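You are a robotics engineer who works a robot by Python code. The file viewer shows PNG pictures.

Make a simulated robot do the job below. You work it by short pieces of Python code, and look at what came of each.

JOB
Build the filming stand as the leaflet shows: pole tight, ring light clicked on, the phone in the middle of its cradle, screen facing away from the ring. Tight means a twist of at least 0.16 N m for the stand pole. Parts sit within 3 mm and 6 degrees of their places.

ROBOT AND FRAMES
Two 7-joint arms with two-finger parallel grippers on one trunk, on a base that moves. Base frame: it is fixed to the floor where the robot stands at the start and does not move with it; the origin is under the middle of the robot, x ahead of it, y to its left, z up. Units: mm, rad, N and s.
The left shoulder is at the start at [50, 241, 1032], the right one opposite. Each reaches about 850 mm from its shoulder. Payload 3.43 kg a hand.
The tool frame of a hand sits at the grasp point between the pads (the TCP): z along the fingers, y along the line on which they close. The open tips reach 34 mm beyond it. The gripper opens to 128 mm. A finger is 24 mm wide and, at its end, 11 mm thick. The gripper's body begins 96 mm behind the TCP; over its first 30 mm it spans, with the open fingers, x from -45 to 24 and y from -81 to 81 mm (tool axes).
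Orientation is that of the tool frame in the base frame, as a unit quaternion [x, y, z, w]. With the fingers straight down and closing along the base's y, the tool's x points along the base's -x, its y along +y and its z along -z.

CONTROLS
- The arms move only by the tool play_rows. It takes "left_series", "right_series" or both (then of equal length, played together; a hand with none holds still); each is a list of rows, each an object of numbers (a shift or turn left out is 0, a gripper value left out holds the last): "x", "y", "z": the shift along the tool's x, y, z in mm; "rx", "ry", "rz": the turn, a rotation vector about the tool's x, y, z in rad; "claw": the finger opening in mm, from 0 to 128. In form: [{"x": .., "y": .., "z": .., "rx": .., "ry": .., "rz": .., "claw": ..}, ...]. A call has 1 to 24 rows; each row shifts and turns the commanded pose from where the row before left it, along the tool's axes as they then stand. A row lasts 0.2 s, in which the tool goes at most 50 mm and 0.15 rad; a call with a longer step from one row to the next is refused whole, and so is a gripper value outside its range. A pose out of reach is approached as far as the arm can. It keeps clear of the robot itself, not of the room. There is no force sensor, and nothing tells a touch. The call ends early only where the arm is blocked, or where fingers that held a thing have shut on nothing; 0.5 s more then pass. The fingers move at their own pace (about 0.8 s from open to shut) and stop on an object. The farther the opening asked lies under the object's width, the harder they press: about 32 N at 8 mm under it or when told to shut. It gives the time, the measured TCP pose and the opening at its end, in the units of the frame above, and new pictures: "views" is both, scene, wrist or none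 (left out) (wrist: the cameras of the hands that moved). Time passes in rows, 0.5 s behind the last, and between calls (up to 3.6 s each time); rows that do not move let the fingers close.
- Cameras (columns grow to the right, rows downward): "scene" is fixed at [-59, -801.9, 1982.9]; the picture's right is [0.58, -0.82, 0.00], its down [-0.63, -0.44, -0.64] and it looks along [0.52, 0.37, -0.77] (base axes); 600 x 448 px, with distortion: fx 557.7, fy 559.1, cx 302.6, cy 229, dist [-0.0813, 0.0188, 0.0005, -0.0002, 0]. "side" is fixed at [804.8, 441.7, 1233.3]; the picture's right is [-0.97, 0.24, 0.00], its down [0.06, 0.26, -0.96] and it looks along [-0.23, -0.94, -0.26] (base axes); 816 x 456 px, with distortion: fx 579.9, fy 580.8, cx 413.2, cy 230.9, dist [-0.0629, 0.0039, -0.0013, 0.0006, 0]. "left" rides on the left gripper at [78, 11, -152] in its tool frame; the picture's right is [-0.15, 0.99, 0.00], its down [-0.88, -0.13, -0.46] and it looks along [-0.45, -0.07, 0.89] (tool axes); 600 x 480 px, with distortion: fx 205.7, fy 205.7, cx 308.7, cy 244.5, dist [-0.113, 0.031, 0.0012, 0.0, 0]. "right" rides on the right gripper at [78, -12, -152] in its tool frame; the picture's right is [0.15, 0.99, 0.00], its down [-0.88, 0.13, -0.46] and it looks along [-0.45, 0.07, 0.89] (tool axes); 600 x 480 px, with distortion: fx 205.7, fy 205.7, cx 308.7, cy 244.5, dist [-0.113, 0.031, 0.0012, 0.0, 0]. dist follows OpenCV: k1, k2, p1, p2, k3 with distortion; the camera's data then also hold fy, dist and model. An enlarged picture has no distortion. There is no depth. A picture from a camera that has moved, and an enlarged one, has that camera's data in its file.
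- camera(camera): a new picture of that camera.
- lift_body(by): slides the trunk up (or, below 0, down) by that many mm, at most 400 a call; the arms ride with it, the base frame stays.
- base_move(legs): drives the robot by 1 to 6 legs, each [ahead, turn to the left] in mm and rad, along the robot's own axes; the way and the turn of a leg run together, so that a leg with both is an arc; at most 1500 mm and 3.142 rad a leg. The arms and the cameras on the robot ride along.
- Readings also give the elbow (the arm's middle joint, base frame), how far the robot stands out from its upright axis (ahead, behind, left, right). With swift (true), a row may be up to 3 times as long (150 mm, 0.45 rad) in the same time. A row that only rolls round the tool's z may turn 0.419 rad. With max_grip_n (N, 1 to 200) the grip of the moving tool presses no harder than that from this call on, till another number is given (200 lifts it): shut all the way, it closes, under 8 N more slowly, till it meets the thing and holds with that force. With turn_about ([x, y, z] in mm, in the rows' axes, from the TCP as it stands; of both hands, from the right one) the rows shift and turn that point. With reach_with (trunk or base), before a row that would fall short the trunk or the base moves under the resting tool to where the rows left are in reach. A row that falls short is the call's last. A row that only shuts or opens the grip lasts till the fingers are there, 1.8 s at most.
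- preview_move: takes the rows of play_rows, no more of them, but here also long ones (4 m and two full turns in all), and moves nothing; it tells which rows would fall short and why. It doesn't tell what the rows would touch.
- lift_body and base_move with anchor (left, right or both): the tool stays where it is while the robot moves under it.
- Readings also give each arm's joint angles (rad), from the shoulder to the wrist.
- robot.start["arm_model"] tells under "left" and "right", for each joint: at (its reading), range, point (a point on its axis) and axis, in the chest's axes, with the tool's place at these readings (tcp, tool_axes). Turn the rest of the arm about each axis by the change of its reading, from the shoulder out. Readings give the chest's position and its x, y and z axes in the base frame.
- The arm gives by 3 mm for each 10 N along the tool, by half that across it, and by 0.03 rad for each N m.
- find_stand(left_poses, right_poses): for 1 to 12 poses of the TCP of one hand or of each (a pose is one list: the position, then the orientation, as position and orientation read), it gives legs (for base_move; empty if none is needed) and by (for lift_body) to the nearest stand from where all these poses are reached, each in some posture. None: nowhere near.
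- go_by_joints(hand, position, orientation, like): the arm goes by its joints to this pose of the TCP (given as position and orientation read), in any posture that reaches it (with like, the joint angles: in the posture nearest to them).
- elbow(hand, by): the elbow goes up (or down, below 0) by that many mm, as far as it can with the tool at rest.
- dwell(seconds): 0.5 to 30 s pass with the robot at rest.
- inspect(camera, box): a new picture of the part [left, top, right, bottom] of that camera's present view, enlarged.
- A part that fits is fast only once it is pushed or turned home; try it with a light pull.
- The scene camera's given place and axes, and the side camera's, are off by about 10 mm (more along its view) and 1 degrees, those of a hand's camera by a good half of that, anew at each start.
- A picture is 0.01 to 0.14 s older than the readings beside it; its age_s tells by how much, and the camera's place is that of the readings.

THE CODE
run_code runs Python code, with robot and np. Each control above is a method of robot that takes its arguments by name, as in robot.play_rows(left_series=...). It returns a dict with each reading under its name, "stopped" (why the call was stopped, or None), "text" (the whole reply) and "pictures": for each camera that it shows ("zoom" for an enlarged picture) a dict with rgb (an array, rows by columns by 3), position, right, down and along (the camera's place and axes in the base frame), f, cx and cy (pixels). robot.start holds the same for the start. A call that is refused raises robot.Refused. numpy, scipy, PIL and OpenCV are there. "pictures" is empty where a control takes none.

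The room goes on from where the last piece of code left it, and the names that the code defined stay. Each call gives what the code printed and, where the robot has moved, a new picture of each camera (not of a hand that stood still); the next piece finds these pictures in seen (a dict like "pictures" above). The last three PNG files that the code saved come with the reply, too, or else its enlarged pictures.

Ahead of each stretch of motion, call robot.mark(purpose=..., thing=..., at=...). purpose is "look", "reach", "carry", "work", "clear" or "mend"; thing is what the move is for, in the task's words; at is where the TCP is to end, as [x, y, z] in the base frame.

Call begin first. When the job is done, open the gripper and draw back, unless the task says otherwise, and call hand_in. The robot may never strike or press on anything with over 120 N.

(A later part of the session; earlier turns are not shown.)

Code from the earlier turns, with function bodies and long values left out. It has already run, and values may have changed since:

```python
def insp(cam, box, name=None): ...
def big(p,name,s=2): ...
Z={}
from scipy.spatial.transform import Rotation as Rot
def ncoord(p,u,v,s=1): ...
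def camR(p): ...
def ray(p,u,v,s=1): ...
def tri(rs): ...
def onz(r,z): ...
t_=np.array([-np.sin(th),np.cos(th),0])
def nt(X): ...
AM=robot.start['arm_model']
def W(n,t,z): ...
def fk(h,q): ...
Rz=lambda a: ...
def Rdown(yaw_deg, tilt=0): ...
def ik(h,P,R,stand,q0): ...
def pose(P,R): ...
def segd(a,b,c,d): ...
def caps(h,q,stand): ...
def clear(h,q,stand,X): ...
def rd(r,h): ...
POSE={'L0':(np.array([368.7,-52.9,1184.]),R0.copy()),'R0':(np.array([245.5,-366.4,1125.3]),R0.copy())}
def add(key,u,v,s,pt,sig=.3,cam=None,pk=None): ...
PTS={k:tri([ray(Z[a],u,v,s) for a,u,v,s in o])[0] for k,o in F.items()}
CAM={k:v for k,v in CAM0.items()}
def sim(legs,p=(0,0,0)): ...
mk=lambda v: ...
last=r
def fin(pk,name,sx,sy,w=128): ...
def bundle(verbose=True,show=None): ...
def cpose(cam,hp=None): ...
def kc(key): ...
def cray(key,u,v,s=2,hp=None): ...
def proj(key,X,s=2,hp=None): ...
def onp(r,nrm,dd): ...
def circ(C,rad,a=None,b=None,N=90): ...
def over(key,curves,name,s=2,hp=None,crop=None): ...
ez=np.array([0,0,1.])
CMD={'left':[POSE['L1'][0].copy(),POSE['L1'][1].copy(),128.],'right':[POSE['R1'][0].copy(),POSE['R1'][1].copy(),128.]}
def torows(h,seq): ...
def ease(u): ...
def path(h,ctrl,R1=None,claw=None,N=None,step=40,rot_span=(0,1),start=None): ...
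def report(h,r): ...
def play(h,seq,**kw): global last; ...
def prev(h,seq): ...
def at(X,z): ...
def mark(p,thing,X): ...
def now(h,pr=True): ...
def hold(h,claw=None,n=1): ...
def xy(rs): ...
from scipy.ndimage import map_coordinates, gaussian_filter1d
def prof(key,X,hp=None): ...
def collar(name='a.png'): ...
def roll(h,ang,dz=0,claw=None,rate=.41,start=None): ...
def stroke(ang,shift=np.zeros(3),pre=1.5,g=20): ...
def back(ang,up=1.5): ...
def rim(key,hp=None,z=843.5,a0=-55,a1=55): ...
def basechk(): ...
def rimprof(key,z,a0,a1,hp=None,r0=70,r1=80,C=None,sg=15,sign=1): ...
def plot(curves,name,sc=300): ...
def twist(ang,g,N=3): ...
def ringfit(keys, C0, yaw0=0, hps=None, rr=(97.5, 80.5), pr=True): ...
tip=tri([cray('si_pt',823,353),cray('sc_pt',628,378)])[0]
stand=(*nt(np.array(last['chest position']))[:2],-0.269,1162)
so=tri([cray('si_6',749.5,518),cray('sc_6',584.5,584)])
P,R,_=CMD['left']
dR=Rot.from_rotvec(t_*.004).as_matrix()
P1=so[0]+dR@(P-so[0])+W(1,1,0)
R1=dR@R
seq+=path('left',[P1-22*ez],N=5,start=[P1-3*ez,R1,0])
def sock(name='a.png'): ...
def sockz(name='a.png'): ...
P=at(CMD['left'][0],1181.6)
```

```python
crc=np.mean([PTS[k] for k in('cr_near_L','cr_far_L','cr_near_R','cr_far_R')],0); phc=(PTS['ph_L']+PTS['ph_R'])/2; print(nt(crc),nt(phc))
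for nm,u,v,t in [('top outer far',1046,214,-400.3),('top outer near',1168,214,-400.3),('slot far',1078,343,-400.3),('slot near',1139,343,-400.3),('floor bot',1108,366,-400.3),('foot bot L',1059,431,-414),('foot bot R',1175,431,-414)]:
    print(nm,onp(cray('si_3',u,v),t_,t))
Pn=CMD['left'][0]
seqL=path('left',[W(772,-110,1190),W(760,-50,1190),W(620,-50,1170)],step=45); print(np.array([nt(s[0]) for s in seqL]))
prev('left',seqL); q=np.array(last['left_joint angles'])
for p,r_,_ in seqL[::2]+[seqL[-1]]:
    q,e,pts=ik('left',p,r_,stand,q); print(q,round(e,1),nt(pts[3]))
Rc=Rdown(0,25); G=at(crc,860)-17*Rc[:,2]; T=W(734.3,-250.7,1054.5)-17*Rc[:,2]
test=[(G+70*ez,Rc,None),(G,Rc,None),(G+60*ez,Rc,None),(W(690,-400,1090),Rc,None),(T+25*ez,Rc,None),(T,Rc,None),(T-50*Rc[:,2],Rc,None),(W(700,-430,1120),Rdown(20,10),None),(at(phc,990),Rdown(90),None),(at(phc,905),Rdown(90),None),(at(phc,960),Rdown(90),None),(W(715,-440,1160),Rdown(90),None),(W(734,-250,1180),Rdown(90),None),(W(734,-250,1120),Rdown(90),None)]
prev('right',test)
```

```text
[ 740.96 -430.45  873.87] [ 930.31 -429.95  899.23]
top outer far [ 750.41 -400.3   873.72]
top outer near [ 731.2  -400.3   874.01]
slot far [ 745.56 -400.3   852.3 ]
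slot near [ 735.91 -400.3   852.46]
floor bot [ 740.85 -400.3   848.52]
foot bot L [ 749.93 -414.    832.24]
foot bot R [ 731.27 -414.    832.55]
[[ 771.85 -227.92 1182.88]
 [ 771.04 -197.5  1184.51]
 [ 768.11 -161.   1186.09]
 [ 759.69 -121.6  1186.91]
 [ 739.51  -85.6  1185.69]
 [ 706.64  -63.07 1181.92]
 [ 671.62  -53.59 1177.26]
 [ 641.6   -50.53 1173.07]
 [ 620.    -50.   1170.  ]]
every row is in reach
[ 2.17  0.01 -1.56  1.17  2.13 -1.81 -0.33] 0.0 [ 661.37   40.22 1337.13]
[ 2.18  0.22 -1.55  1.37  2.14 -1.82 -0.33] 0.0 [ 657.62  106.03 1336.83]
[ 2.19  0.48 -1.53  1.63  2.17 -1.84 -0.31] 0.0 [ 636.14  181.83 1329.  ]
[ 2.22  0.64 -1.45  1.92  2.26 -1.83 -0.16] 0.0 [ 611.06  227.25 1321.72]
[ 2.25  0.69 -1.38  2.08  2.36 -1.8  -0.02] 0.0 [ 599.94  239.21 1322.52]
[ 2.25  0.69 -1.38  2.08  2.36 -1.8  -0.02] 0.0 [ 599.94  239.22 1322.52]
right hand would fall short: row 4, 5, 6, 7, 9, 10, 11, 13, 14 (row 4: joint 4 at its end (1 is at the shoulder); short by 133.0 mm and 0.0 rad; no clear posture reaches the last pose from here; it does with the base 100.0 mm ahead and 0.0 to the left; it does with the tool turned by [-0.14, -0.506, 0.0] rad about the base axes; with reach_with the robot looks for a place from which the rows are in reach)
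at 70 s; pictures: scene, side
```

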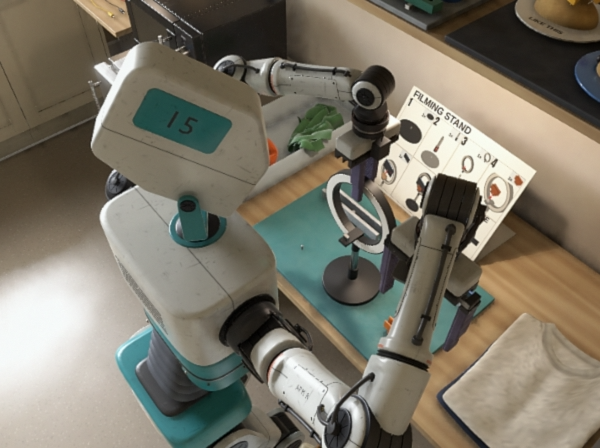

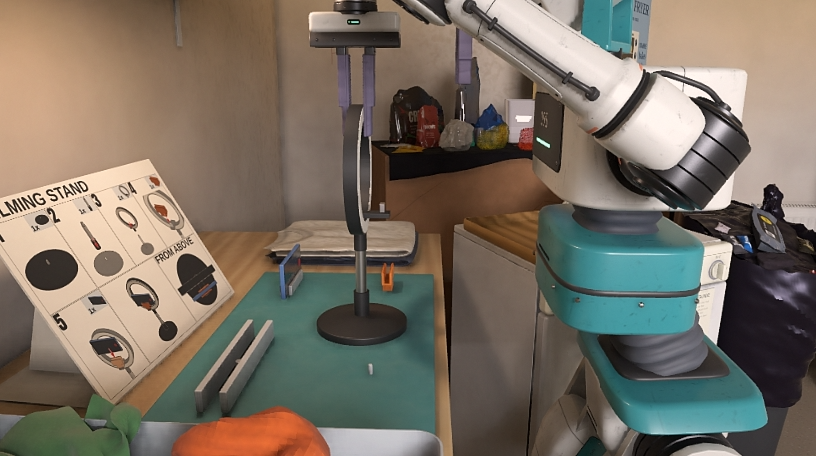

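```python
mark('clear','ring light',seqL[-1][0])
play('left',hold('left',55)+seqL); print(last['text'])
stand=(*nt(np.array(last['chest position']))[:2],-0.269,last['chest position'][2])
rng=np.random.default_rng(0); rg=np.array(AM['right']['range']); qR=np.array(last['right_joint angles'])
pre=G-60*Rc[:,2]+20*ez; sols=[]
for i in range(60):
    q,e,pts=ik('right',pre,Rc,stand,rng.uniform(rg[:,0],rg[:,1]))
    if e<.5: sols.append((q,nt(pts[3])))
for q,el in sorted(sols,key=lambda s:(s[0][5]>0,s[0][1]>1.57,s[1][2])): print(q,el)
```

```text
left t 72.9 cmd [ 620.  -50. 1170.] meas-cmd [0.13 0.67 0.3 ] rot mrad [-4.78  2.08 -1.68] w 54.7 q [2.314, 0.7, -1.45, 2.079, 2.374, -1.772, -0.059] stopped None
["left joints allow a turn about the tool's z of: [3.142, -3.491]"]
t: 72.9
left_position: [585.5, -210.2, 1170.3]
left_orientation: [0.793, 0.609, -0.001, 0.001]
left_width: 54.7
left_joint angles: [2.314, 0.7, -1.45, 2.079, 2.374, -1.772, -0.059]
left_elbow: [631.6, 79.7, 1332.6]
right_position: [432.7, -686.7, 1252.9]
right_orientation: [0.134, 0.991, 0.001, 0.001]
right_width: 127.9
right_joint angles: [0.316, 2.22, 0.408, 1.833, 2.463, -2.0, 0.504]
right_elbow: [171.3, -736.9, 1349.7]
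left joints allow a turn about the tool's z of: [3.142, -3.491]
trunk travel left (down, up): [-332.0, 69.0]
robot x, y, heading: [291.0, -272.2, -0.269]
stands out: [331.0, 280.0, 487.0, 557.0]
chest position: [292.5, -269.8, 1160.8]
chest axes: [[0.9641, -0.2654, -0.0002], [0.2654, 0.9641, 0.0], [0.0002, 0.0, 1.0]]
at 73 s; pictures: scene, left, side
```

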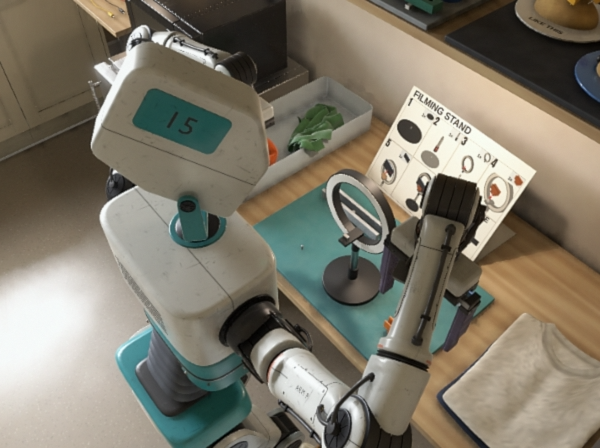

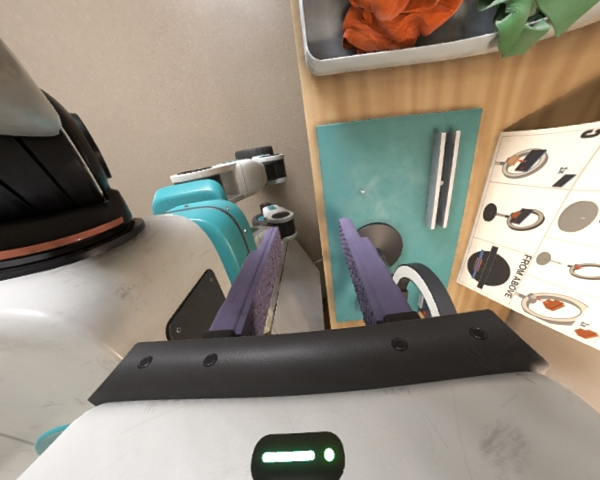

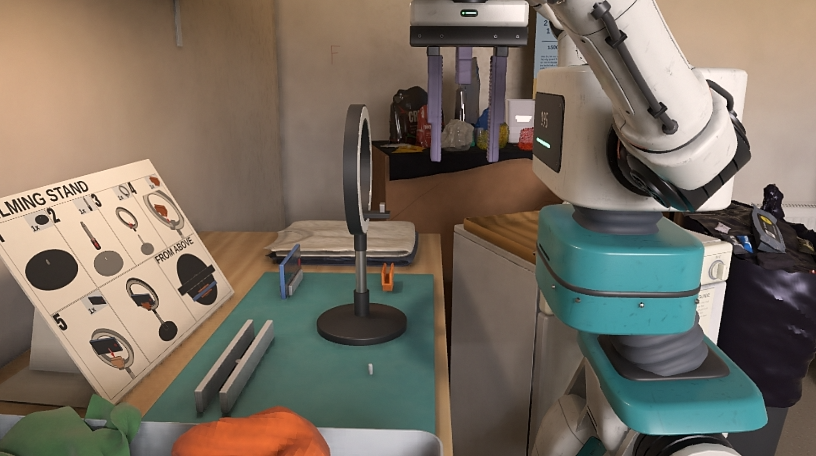

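```python
Rc=Rdown(0,19); G=at(crc,860.5)-17*Rc[:,2]; T=W(734.3,-250.7,1055)-17*Rc[:,2]
pre=G+75*ez; sols=[]
for i in range(50):
    q0=rng.uniform(rg[:,0],rg[:,1]); q0[4]=abs(q0[4]); q0[5]=-abs(q0[5])
    q,e,pts=ik('right',pre,Rc,stand,q0)
    if e<.5: sols.append((q,nt(pts[3])))
for q,el in sorted(sols,key=lambda s:(s[0][5]>0,s[0][1]>1.57,s[1][2])): print(q,el)
chain=[('G',G,Rc),('up',G+60*ez,Rc),('mid',W(725,-400,1040),Rc),('T+',T+25*ez,Rc),('T',T,Rc),('out',T-50*Rc[:,2],Rc),('via',W(720,-440,1100),Rdown(20,10)),('ph+',at(phc,990),Rdown(90)),('ph',at(phc,905),Rdown(90)),('via',W(730,-440,1140),Rdown(90)),('on+',W(734,-250,1170),Rdown(90)),('on',W(734,-250,1120),Rdown(90))]
for q0 in([1.9,.9,-2.0,2.3,1.5,-1.0,1.3],[1.5,.9,-1.5,2.3,1.5,-1.3,1.3]):
    q,e,pts=ik('right',pre,Rc,stand,np.array(q0)); print('pre',q,e,nt(pts[3])); qa=q.copy()
    for u in np.linspace(0,1,7):
        p,r_,pts=fk('right',qR+(qa-qR)*u); c=W(stand[0],stand[1],stand[3]); Rb=Rz(stand[2]); print('   ',nt(Rb@p+c),nt(Rb@r_[:,2]),nt(Rb@pts[3]+c))
    for nm,p,r_ in chain:
        q,e,pts=ik('right',p,r_,stand,q); print(nm,q,round(e,1),nt(pts[3]),clear('right',q,stand,W(734,-250,1035)))
```

```text
[ 0.69  0.88 -0.51  2.41  1.08 -2.    1.02] [ 545.74 -657.9  1013.75]
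[ 0.69  0.88 -0.51  2.41  1.08 -2.    1.02] [ 545.74 -657.9  1013.75]
[ 0.69  0.88 -0.51  2.41  1.08 -2.    1.02] [ 545.76 -657.9  1013.76]
[ 0.69  0.88 -0.51  2.41  1.08 -2.    1.02] [ 545.75 -657.9  1013.76]
[ 0.69  0.88 -0.51  2.41  1.08 -2.    1.02] [ 545.76 -657.9  1013.76]
[ 0.69  0.88 -0.51  2.41  1.08 -2.    1.02] [ 545.76 -657.9  1013.76]
[ 0.69  0.88 -0.51  2.41  1.08 -2.    1.02] [ 545.77 -657.9  1013.78]
[ 0.69  0.88 -0.51  2.41  1.08 -2.    1.02] [ 545.78 -657.9  1013.78]
[ 0.73  0.92 -0.56  2.41  1.1  -1.96  1.05] [ 545.   -665.11 1025.06]
[ 0.74  0.93 -0.57  2.41  1.11 -1.95  1.05] [ 544.78 -666.93 1028.1 ]
[ 0.76  0.95 -0.6   2.41  1.12 -1.92  1.07] [ 544.33 -671.09 1035.47]
[ 0.92  1.05 -0.79  2.41  1.19 -1.8   1.12] [ 542.04 -687.57 1071.49]
[ 1.    1.08 -0.88  2.41  1.21 -1.75  1.14] [ 541.17 -692.3  1085.23]
[ 1.01  1.09 -0.9   2.41  1.21 -1.74  1.15] [ 541.   -693.24 1088.3 ]
[ 1.02  1.09 -0.9   2.41  1.21 -1.74  1.15] [ 540.95 -693.51 1089.21]
[ 1.15  1.13 -1.05  2.41  1.24 -1.67  1.17] [ 539.72 -698.77 1109.67]
[ 1.23  1.15 -1.14  2.41  1.25 -1.63  1.19] [ 539.05 -701.   1121.19]
[ 1.31  1.16 -1.23  2.41  1.27 -1.6   1.2 ] [ 538.46 -702.59 1131.57]
[ 1.38  1.17 -1.3   2.41  1.28 -1.57  1.2 ] [ 538.01 -703.51 1139.33]
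[ 1.58  1.18 -1.52  2.41  1.3  -1.49  1.23] [ 536.71 -704.97 1162.79]
[ 1.61  1.18 -1.56  2.41  1.31 -1.48  1.23] [ 536.5  -705.01 1166.69]
[ 1.62  1.18 -1.57  2.41  1.31 -1.48  1.23] [ 536.45 -705.01 1167.7 ]
[ 1.62  1.18 -1.57  2.41  1.31 -1.48  1.23] [ 536.45 -705.01 1167.74]
[ 1.83  1.18 -1.79  2.41  1.33 -1.4   1.25] [ 535.2  -704.04 1191.26]
[ 2.06  1.14 -2.04  2.41  1.36 -1.3   1.27] [ 533.7  -699.97 1220.63]
[ 2.22  1.1  -2.22  2.41  1.39 -1.22  1.29] [ 532.52 -694.22 1244.57]
[-1.03  2.01  1.04  2.41  1.37 -1.28  1.28] [ 533.32 -698.47 1227.86]
[-1.    2.02  1.01  2.41  1.38 -1.26  1.28] [ 533.09 -697.46 1232.29]
[-0.42  2.56  0.26  2.41  1.56 -0.6   1.36] [ 526.7  -592.57 1390.77]
[-0.42  2.56  0.26  2.41  1.56 -0.6   1.36] [ 526.69 -592.57 1390.77]
[-0.42  2.56  0.26  2.41  1.56 -0.6   1.36] [ 526.68 -592.57 1390.78]
[ 2.5   0.94 -2.56  2.41 -1.69  1.   -1.81] [ 529.83 -669.13 1304.29]
[ 2.5   0.94 -2.56  2.41 -1.69  1.   -1.81] [ 529.83 -669.13 1304.29]
[-0.42  2.56  0.26  2.41 -1.58  0.6  -1.78] [ 526.68 -592.57 1390.78]
pre [ 2.06  1.14 -2.05  2.41  1.36 -1.3   1.27] 0.002139656933385206 [ 533.68 -699.93 1220.87]
    [ 598.2  -550.24 1253.77] [-0.  0. -1.] [ 358.47 -666.99 1350.63]
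    [ 614.32 -603.01 1184.99] [ 0.07  0.09 -0.99] [ 337.61 -701.26 1287.37]
    [ 643.77 -609.41 1107.35] [ 0.11  0.16 -0.98] [ 349.25 -724.19 1225.55]
    [ 682.02 -573.15 1042.06] [ 0.14  0.19 -0.97] [ 388.06 -734.7  1180.68]
    [ 714.85 -514.04  998.07] [ 0.17  0.17 -0.97] [ 441.93 -733.08 1163.7 ]
    [ 732.28 -458.6   970.51] [ 0.24  0.1  -0.97] [ 495.4  -720.79 1178.33]
    [ 735.42 -430.45  951.57] [ 0.33  0.   -0.95] [ 533.68 -699.93 1220.87]
Traceback (most recent call last):
  File "code45", line 15, in <module>
    q,e,pts=ik('right',p,r_,stand,q); print(nm,q,round(e,1),nt(pts[3]),clear('right',q,stand,W(734,-250,1035)))
                                                                       ~~~~~^^^^^^^^^^^^^^^^^^^^^^^^^^^^^^^^^^
  File "code10", line 9, in clear
    def clear(h,q,stand,X): return round(min(segd(cam,X,a,b)-r for a,b,r in caps(h,q,stand)))
                                         ~~~^^^^^^^^^^^^^^^^^^^^^^^^^^^^^^^^^^^^^^^^^^^^^^^^
  File "code10", line 9, in <genexpr>
    def clear(h,q,stand,X): return round(min(segd(cam,X,a,b)-r for a,b,r in caps(h,q,stand)))
                                             ~~~~^^^^^^^^^^^
  File "code10", line 3, in segd
    s=np.linspace(0,1,200)[:,None]; P=a+(b-a)*s; v=d-c
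                                         ~^~
numpy._core._exceptions._UFuncNoLoopError: ufunc 'subtract' did not contain a loop with signature matching types (dtype('float64'), dtype('<U5')) -> None
at 73 s; pictures: none, as the robot has not moved
```

```python
def clear(h,q,stand,X): return round(min(segd(CAM['scene'][0],X,a,b)-r for a,b,r in caps(h,q,stand)))
for q0 in([1.9,1.17,-1.85,2.41,1.34,-1.38,1.25],):
    q,e,pts=ik('right',pre,Rc,stand,np.array(q0)); print('pre',q,e,nt(pts[3])); qa=q.copy()
    for u in np.linspace(0,1,7):
        p,r_,pts=fk('right',qR+(qa-qR)*u); c=W(stand[0],stand[1],stand[3]); Rb=Rz(stand[2]); print('   ',nt(Rb@p+c),nt(Rb@r_[:,2]),nt(Rb@pts[3]+c))
    for nm,p,r_ in chain:
        q,e,pts=ik('right',p,r_,stand,q); print(nm,q,round(e,1),nt(pts[3]),clear('right',q,stand,W(734,-250,1035)))
r=robot.find_stand(right_poses=[pose(p,r_) for _,p,r_ in chain]); print(r['text'])
Z['sc_r3']=insp('scene',[315,160,405,262]); Z['si_r3']=insp('side',[330,95,400,255])
rx3=ringfit(['sc_r3','si_r3'],W(760,-250.7,1092))
Z['sc_t']=insp('scene',[332,224,368,252]); big(Z['sc_t'],'a.png'); Z['si_t']=insp('side',[355,194,405,224]); big(Z['si_t'],'b.png')
```

```text
pre [ 1.89  1.17 -1.86  2.41  1.34 -1.37  1.26] 5.4316858497747805e-05 [ 534.81 -703.31 1198.71]
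    [ 598.2  -550.24 1253.77] [-0.  0. -1.] [ 358.47 -666.99 1350.63]
    [ 613.56 -602.59 1186.65] [ 0.06  0.08 -1.  ] [ 340.24 -700.33 1290.67]
    [ 640.02 -613.02 1110.73] [ 0.09  0.13 -0.99] [ 350.45 -723.09 1231.34]
    [ 675.37 -583.64 1044.75] [ 0.12  0.15 -0.98] [ 385.37 -734.22 1185.44]
    [ 708.47 -529.48  998.53] [ 0.16  0.13 -0.98] [ 435.9  -733.8  1162.66]
    [ 729.23 -471.6   969.98] [ 0.23  0.07 -0.97] [ 489.86 -722.92 1167.49]
    [ 735.42 -430.45  951.57] [ 0.33  0.   -0.95] [ 534.81 -703.31 1198.71]
G [ 1.71  1.14 -1.98  2.38  1.07 -1.24  1.34] 0.0 [ 546.87 -699.57 1173.49] 70
up [ 1.85  1.17 -1.88  2.41  1.29 -1.35  1.27] 0.0 [ 536.63 -703.13 1193.19] 44
mid [ 2.07  1.05 -1.69  2.37  1.65 -1.53  1.31] 0.0 [ 552.97 -684.29 1241.49] -2
T+ [ 2.14  0.48 -1.57  2.08  1.81 -1.56  1.6 ] 0.0 [ 641.27 -551.03 1313.78] 16
T [ 2.1   0.48 -1.61  2.12  1.75 -1.52  1.63] 0.0 [ 647.43 -551.08 1303.66] 7
out [ 2.19  0.48 -1.53  2.08  1.88 -1.6   1.61] 0.0 [ 633.46 -550.83 1325.5 ] 14
via [ 2.14  1.13 -1.6   2.14  1.94 -1.71  0.7 ] 0.0 [ 528.68 -696.72 1242.34] 30
ph+ [ 1.8   0.57 -1.77  1.16  1.78 -1.58 -1.  ] 0.0 [ 667.36 -575.69 1219.3 ] 92
ph [ 1.67  0.57 -1.82  1.18  1.72 -1.42 -0.98] 0.0 [ 671.71 -577.83 1181.95] 104
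via [ 2.14  0.95 -1.56  1.88  2.05 -1.91 -0.56] 0.0 [ 565.71 -666.89 1266.73] 59
on+ [ 2.14  0.39 -1.49  1.63  2.13 -1.82 -0.24] 0.0 [ 648.15 -525.52 1321.56] 36
on [ 2.07  0.42 -1.53  1.74  2.06 -1.73 -0.2 ] 0.0 [ 657.12 -535.2  1299.76] 34
legs: []
by: 0.0
ring front face centre, yaw, lean (mrad), radii [ 759.82 -249.94 1091.86    4.17    0.51   97.12   78.56] 440 0.3
at 73 s; pictures: scene, side, a.png, b.png
```

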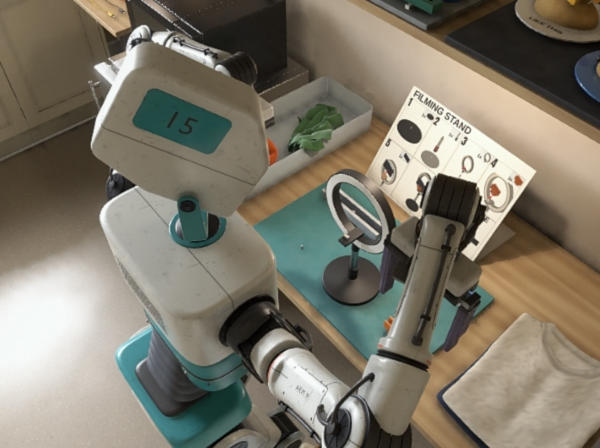

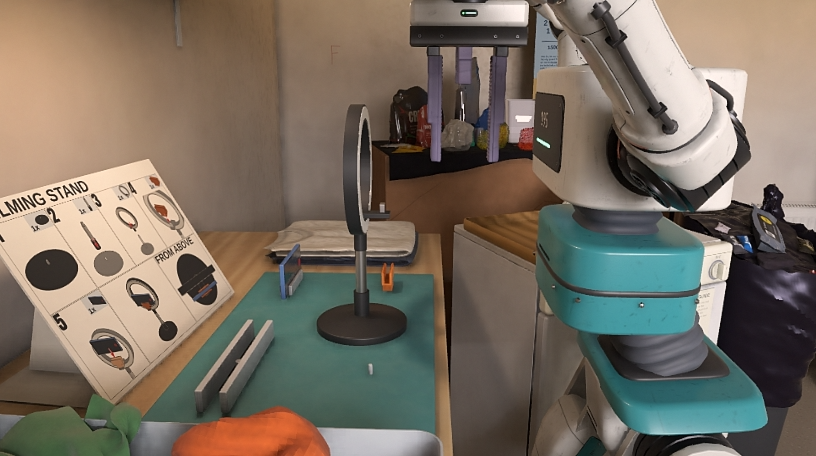

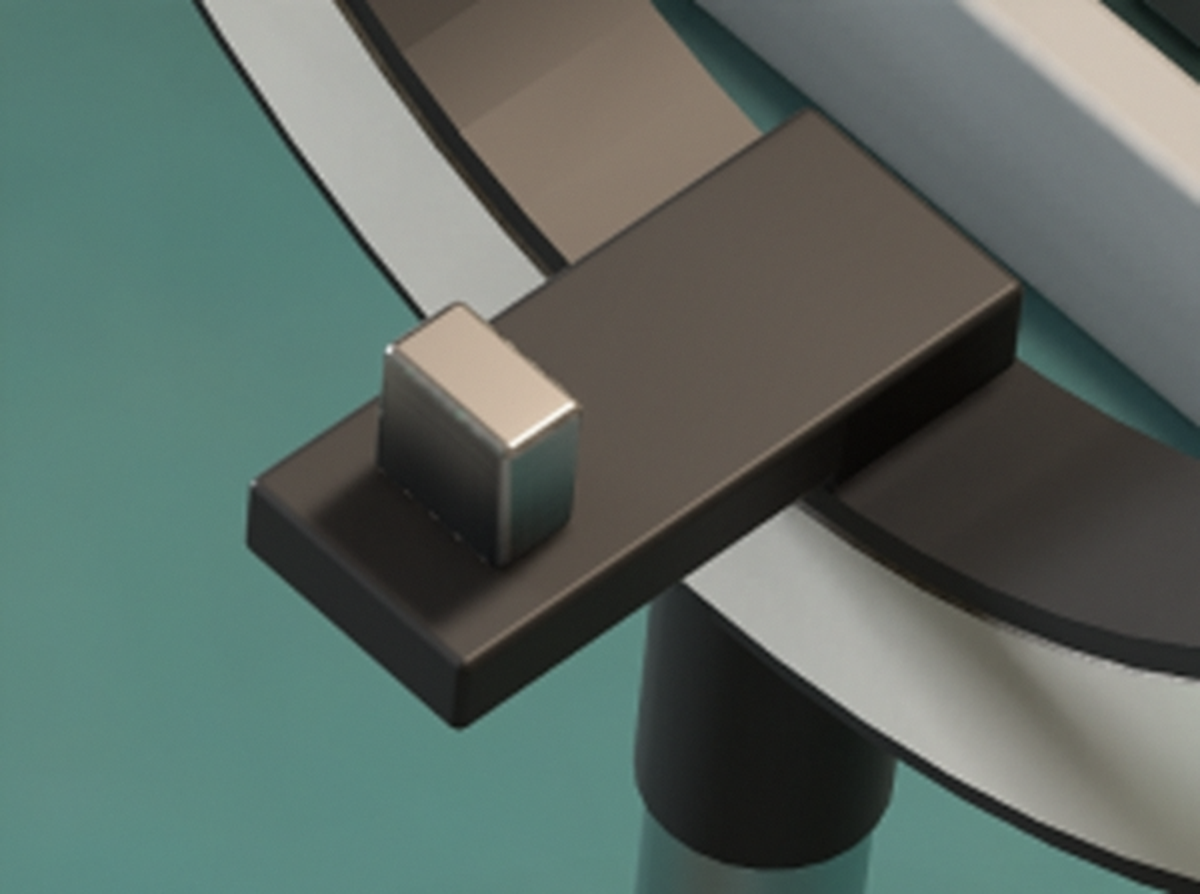

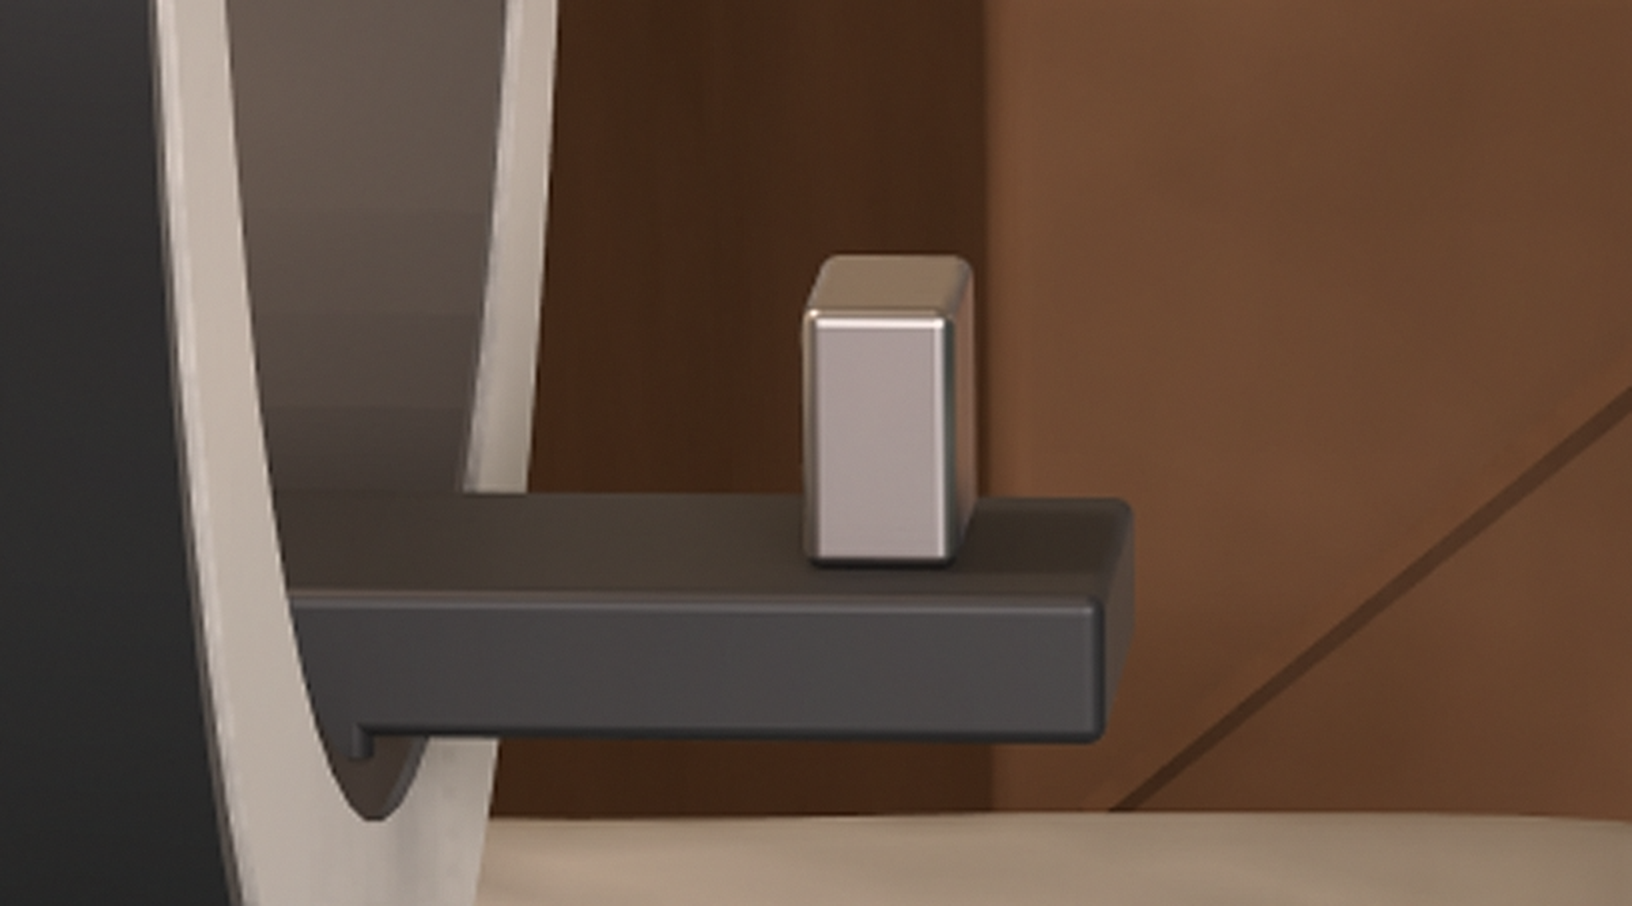

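```python
tab=tri([cray('sc_t',484,376),cray('si_t',888,284)]); print(nt(tab[0]),tab[1]); tab=tab[0]
mark('reach','phone cradle',pre)
r=robot.go_by_joints(hand='right',position=[float(a) for a in pre],orientation=[float(a) for a in Rot.from_matrix(Rc).as_quat()],like=[float(a) for a in qa]); last=r; print(r['text'])
CMD['right']=[pre.copy(),Rc.copy(),128.]; report('right',r); hp=now('right')
Z['r2']=insp('right',[250,120,370,220]); big(Z['r2'],'a.png')
print([proj('r2',PTS[k],2,hp) for k in('cr_near_L','cr_far_L','cr_near_R','cr_far_R')])
prev('right',[(p,r_,None) for _,p,r_ in chain])
```

```text
[ 734.34 -250.71 1039.98] [0.0, 0.0]
t: 77.0
left_position: [585.6, -210.5, 1170.3]
left_orientation: [0.794, 0.608, -0.002, 0.001]
left_width: 54.7
left_joint angles: [2.314, 0.7, -1.461, 2.086, 2.37, -1.763, -0.063]
left_elbow: [628.1, 77.6, 1334.2]
right_position: [597.4, -608.8, 951.6]
right_orientation: [0.131, 0.977, -0.022, 0.165]
right_width: 127.9
right_joint angles: [1.789, 1.178, -1.763, 2.407, 1.316, -1.403, 1.251]
right_elbow: [328.0, -818.3, 1188.9]
trunk travel left (down, up): [-332.0, 69.0]
robot x, y, heading: [290.9, -272.2, -0.269]
stands out: [406.0, 280.0, 487.0, 580.0]
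chest position: [292.1, -271.3, 1163.6]
chest axes: [[0.9641, -0.2654, 0.0001], [0.2654, 0.9641, 0.0002], [-0.0001, -0.0001, 1.0]]
right t 77.0 cmd [ 735.42 -430.45  951.57] meas-cmd [ 0.7  -0.42  0.03] rot mrad [ 0.18 -2.97  1.26] w 127.9 q [1.789, 1.178, -1.763, 2.407, 1.316, -1.403, 1.251] stopped None
by cam: meas-cmd [ 0.73 -0.17 -0.17] [ 2.2  -4.94 -2.01]
[array([[866.1 , 743.79]]), array([[835.74, 844.05]]), array([[395.09, 676.53]]), array([[391.16, 783.03]])]
every row is in reach
at 77 s; pictures: scene, right, side, a.png
```

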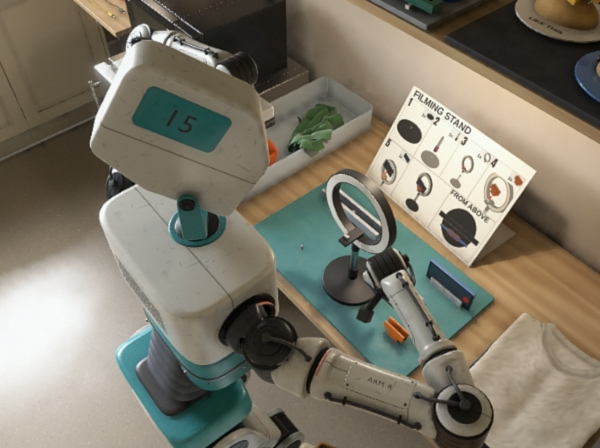

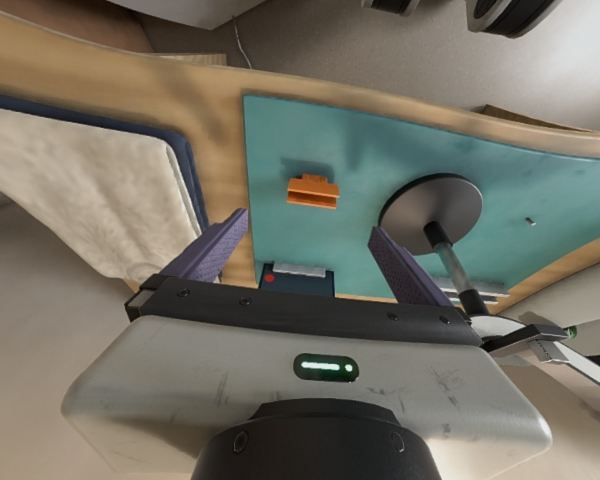

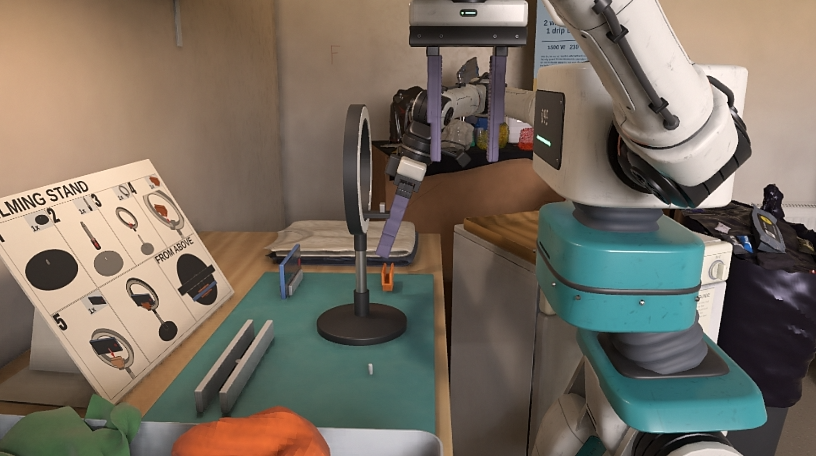

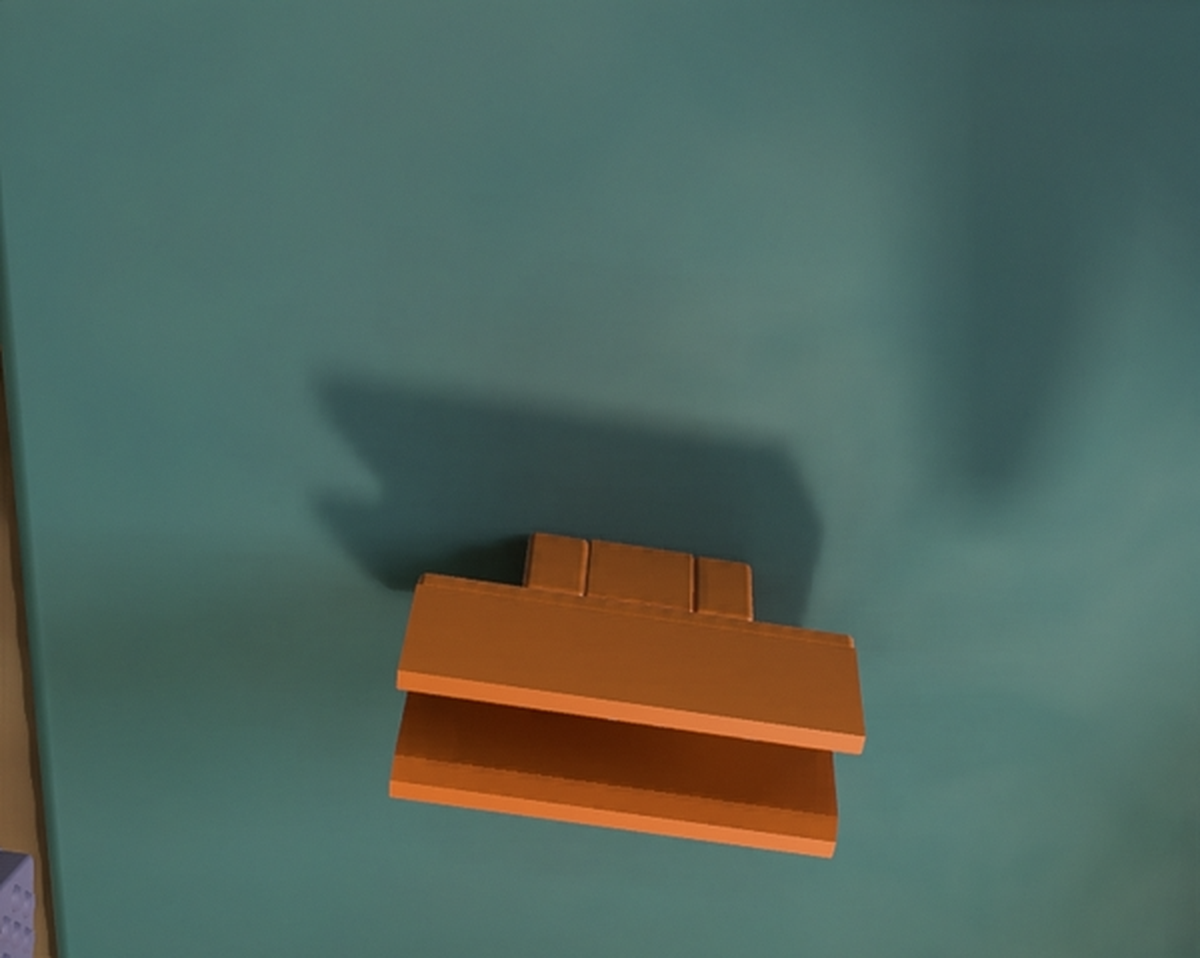

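```python
POSE['R2']=hp
for nm,u,v in[('cr_near_L',864,745),('cr_far_L',835,850),('cr_near_R',397,679),('cr_far_R',390,790)]: add('r2',u,v,2,('w',nm),.2,'right','R2')
Rg=Rz(.003)@Rc; Gc=G+W(-.4,0,0)
seq=path('right',[Gc],Rg,claw=82,N=6)
mark('reach','phone cradle',Gc); play('right',seq); hp=now('right')
Z['r3a']=insp('right',[260,180,360,270]); big(Z['r3a'],'a.png')
r=play('right',hold('right',0),max_grip_n=200); hpg=now('right')
Z['r3']=insp('right',[260,180,360,270]); big(Z['r3'],'b.png')
Z['si_10']=insp('side',[365,245,415,297]); big(Z['si_10'],'c.png',1.5)
```

```text
right t 78.6 cmd [ 735.02 -430.45  876.57] meas-cmd [ 1.41 -1.17 -1.07] rot mrad [ 3.37 -1.27  3.72] w 81.6 q [1.648, 1.157, -1.915, 2.386, 1.059, -1.267, 1.325] stopped None
["right joints allow a turn about the tool's z of: [1.745, -4.538]"]
by cam: meas-cmd [-0.68 -1.84 -2.51] [ 1.33 -1.98  2.13]
right t 79.8 cmd [ 735.02 -430.45  876.57] meas-cmd [ 1.41 -1.17 -1.17] rot mrad [ 1.42 -1.01  4.05] w 0.0 q [1.646, 1.157, -1.915, 2.386, 1.059, -1.267, 1.325] stopped None
["right joints allow a turn about the tool's z of: [1.745, -4.538]"]
by cam: meas-cmd [-0.73 -1.74 -2.54] [ 1.21 -1.73  2.27]
at 80 s; pictures: scene, right, side, a.png, b.png, c.png
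```

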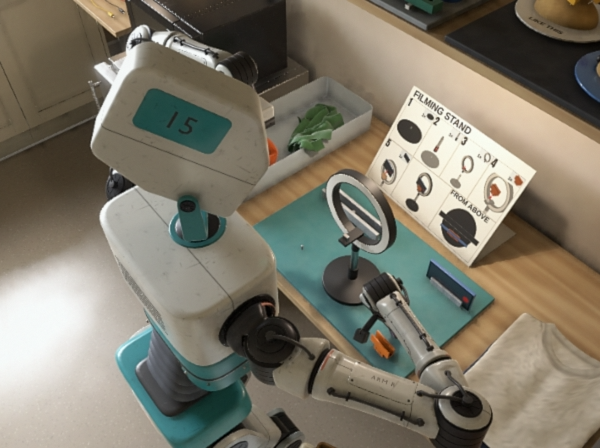

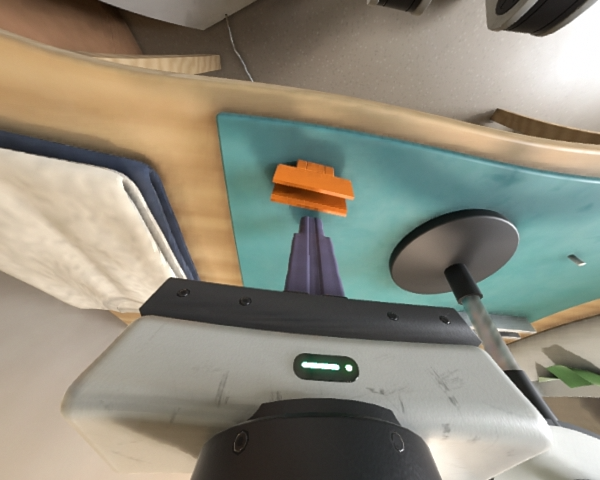

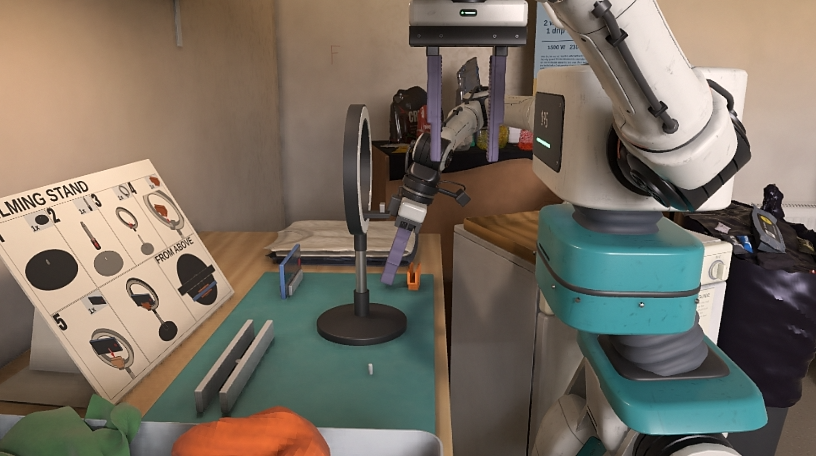

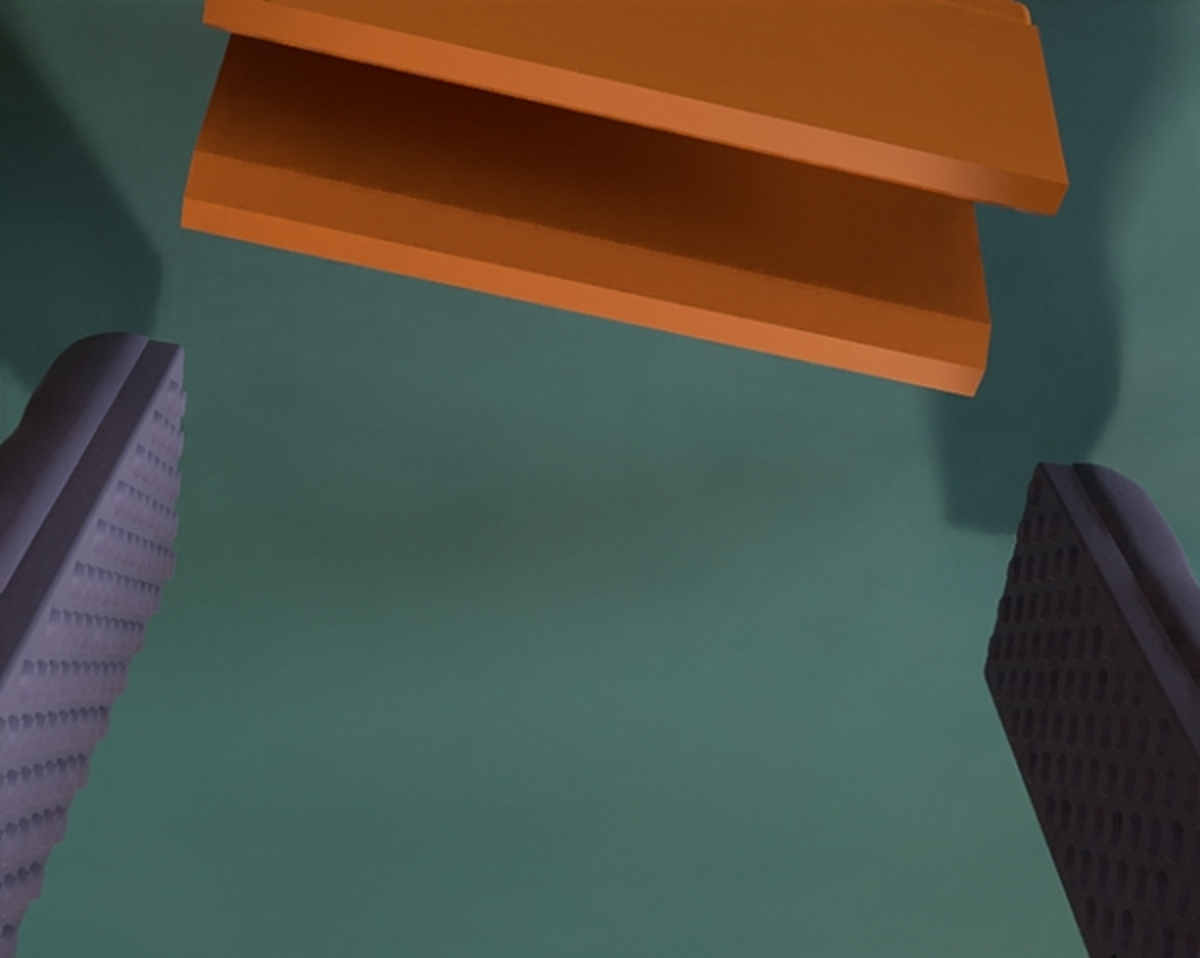

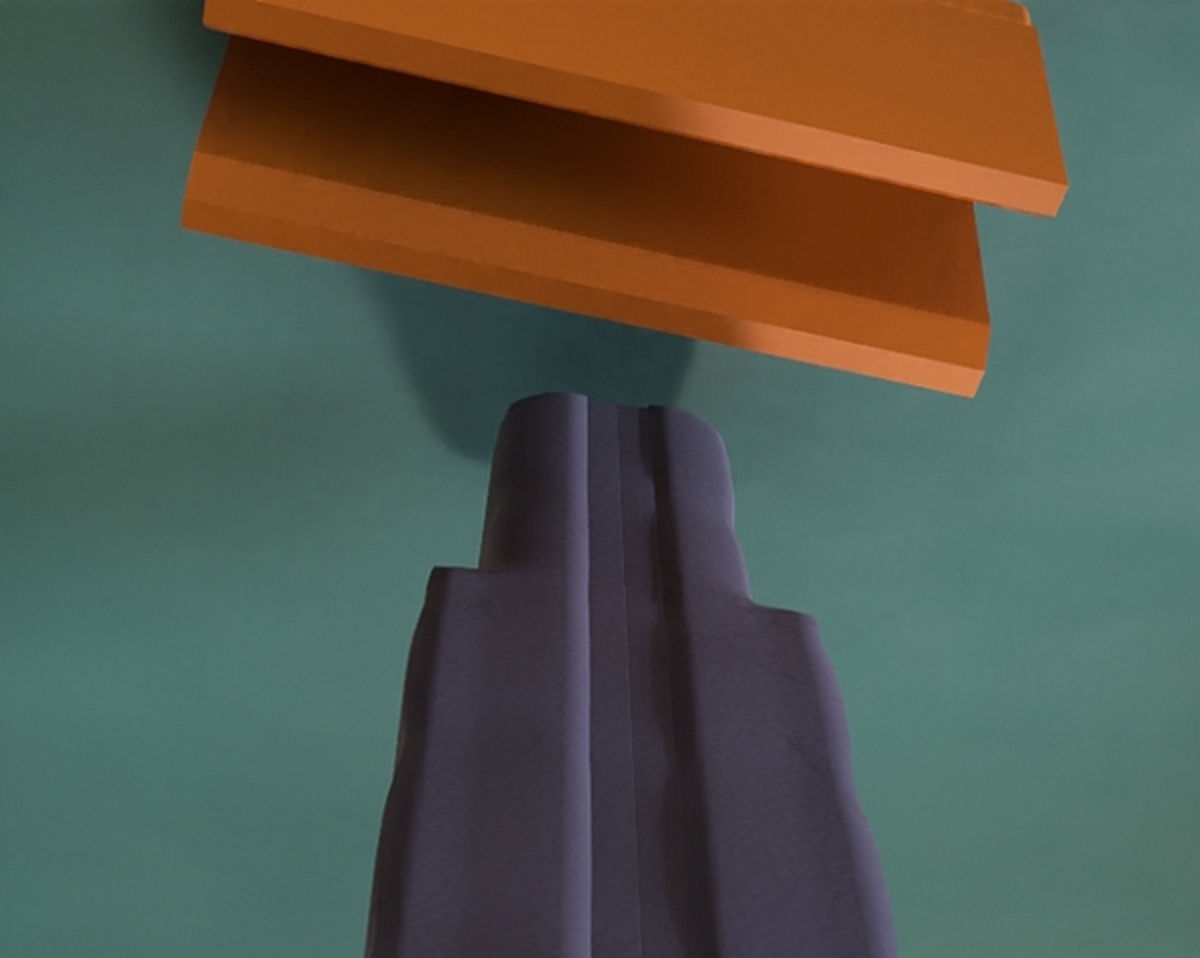

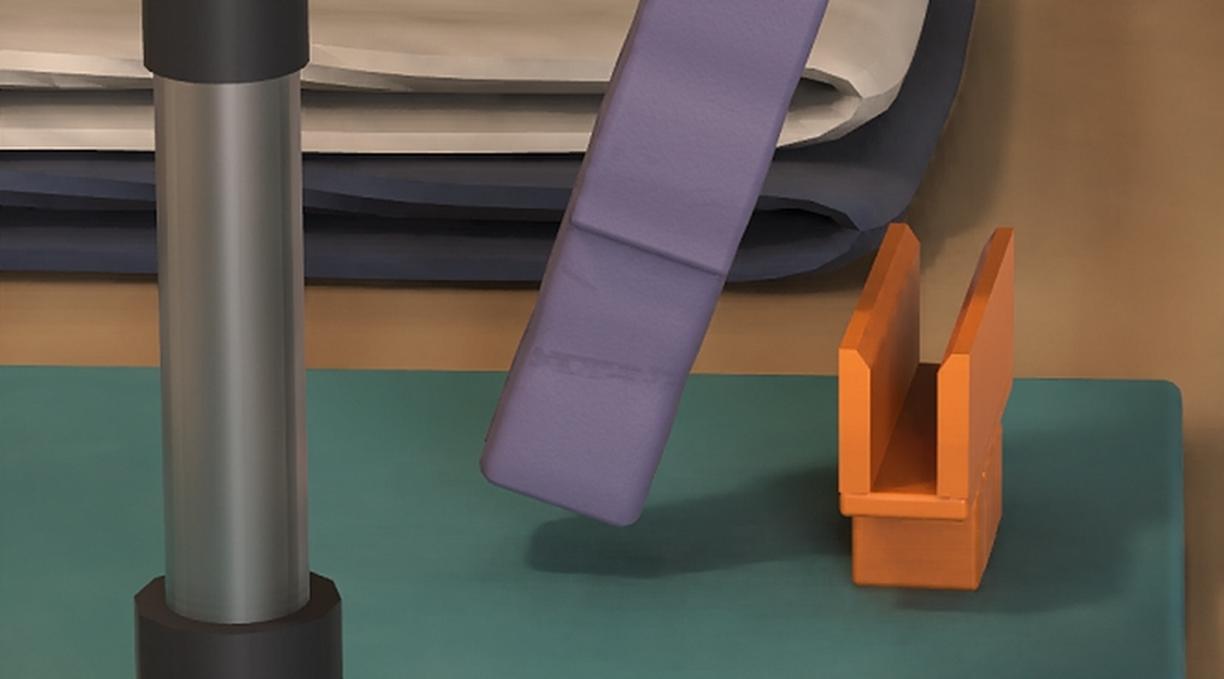

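```python
Z['r4']=insp('right',[260,145,365,230]); big(Z['r4'],'a.png')
Z['sc_10']=insp('scene',[358,325,408,363]); big(Z['sc_10'],'b.png')
Z['si_11']=insp('side',[395,257,433,297]); big(Z['si_11'],'c.png')
```

```text
at 80 s; pictures: a.png, b.png, c.png
```

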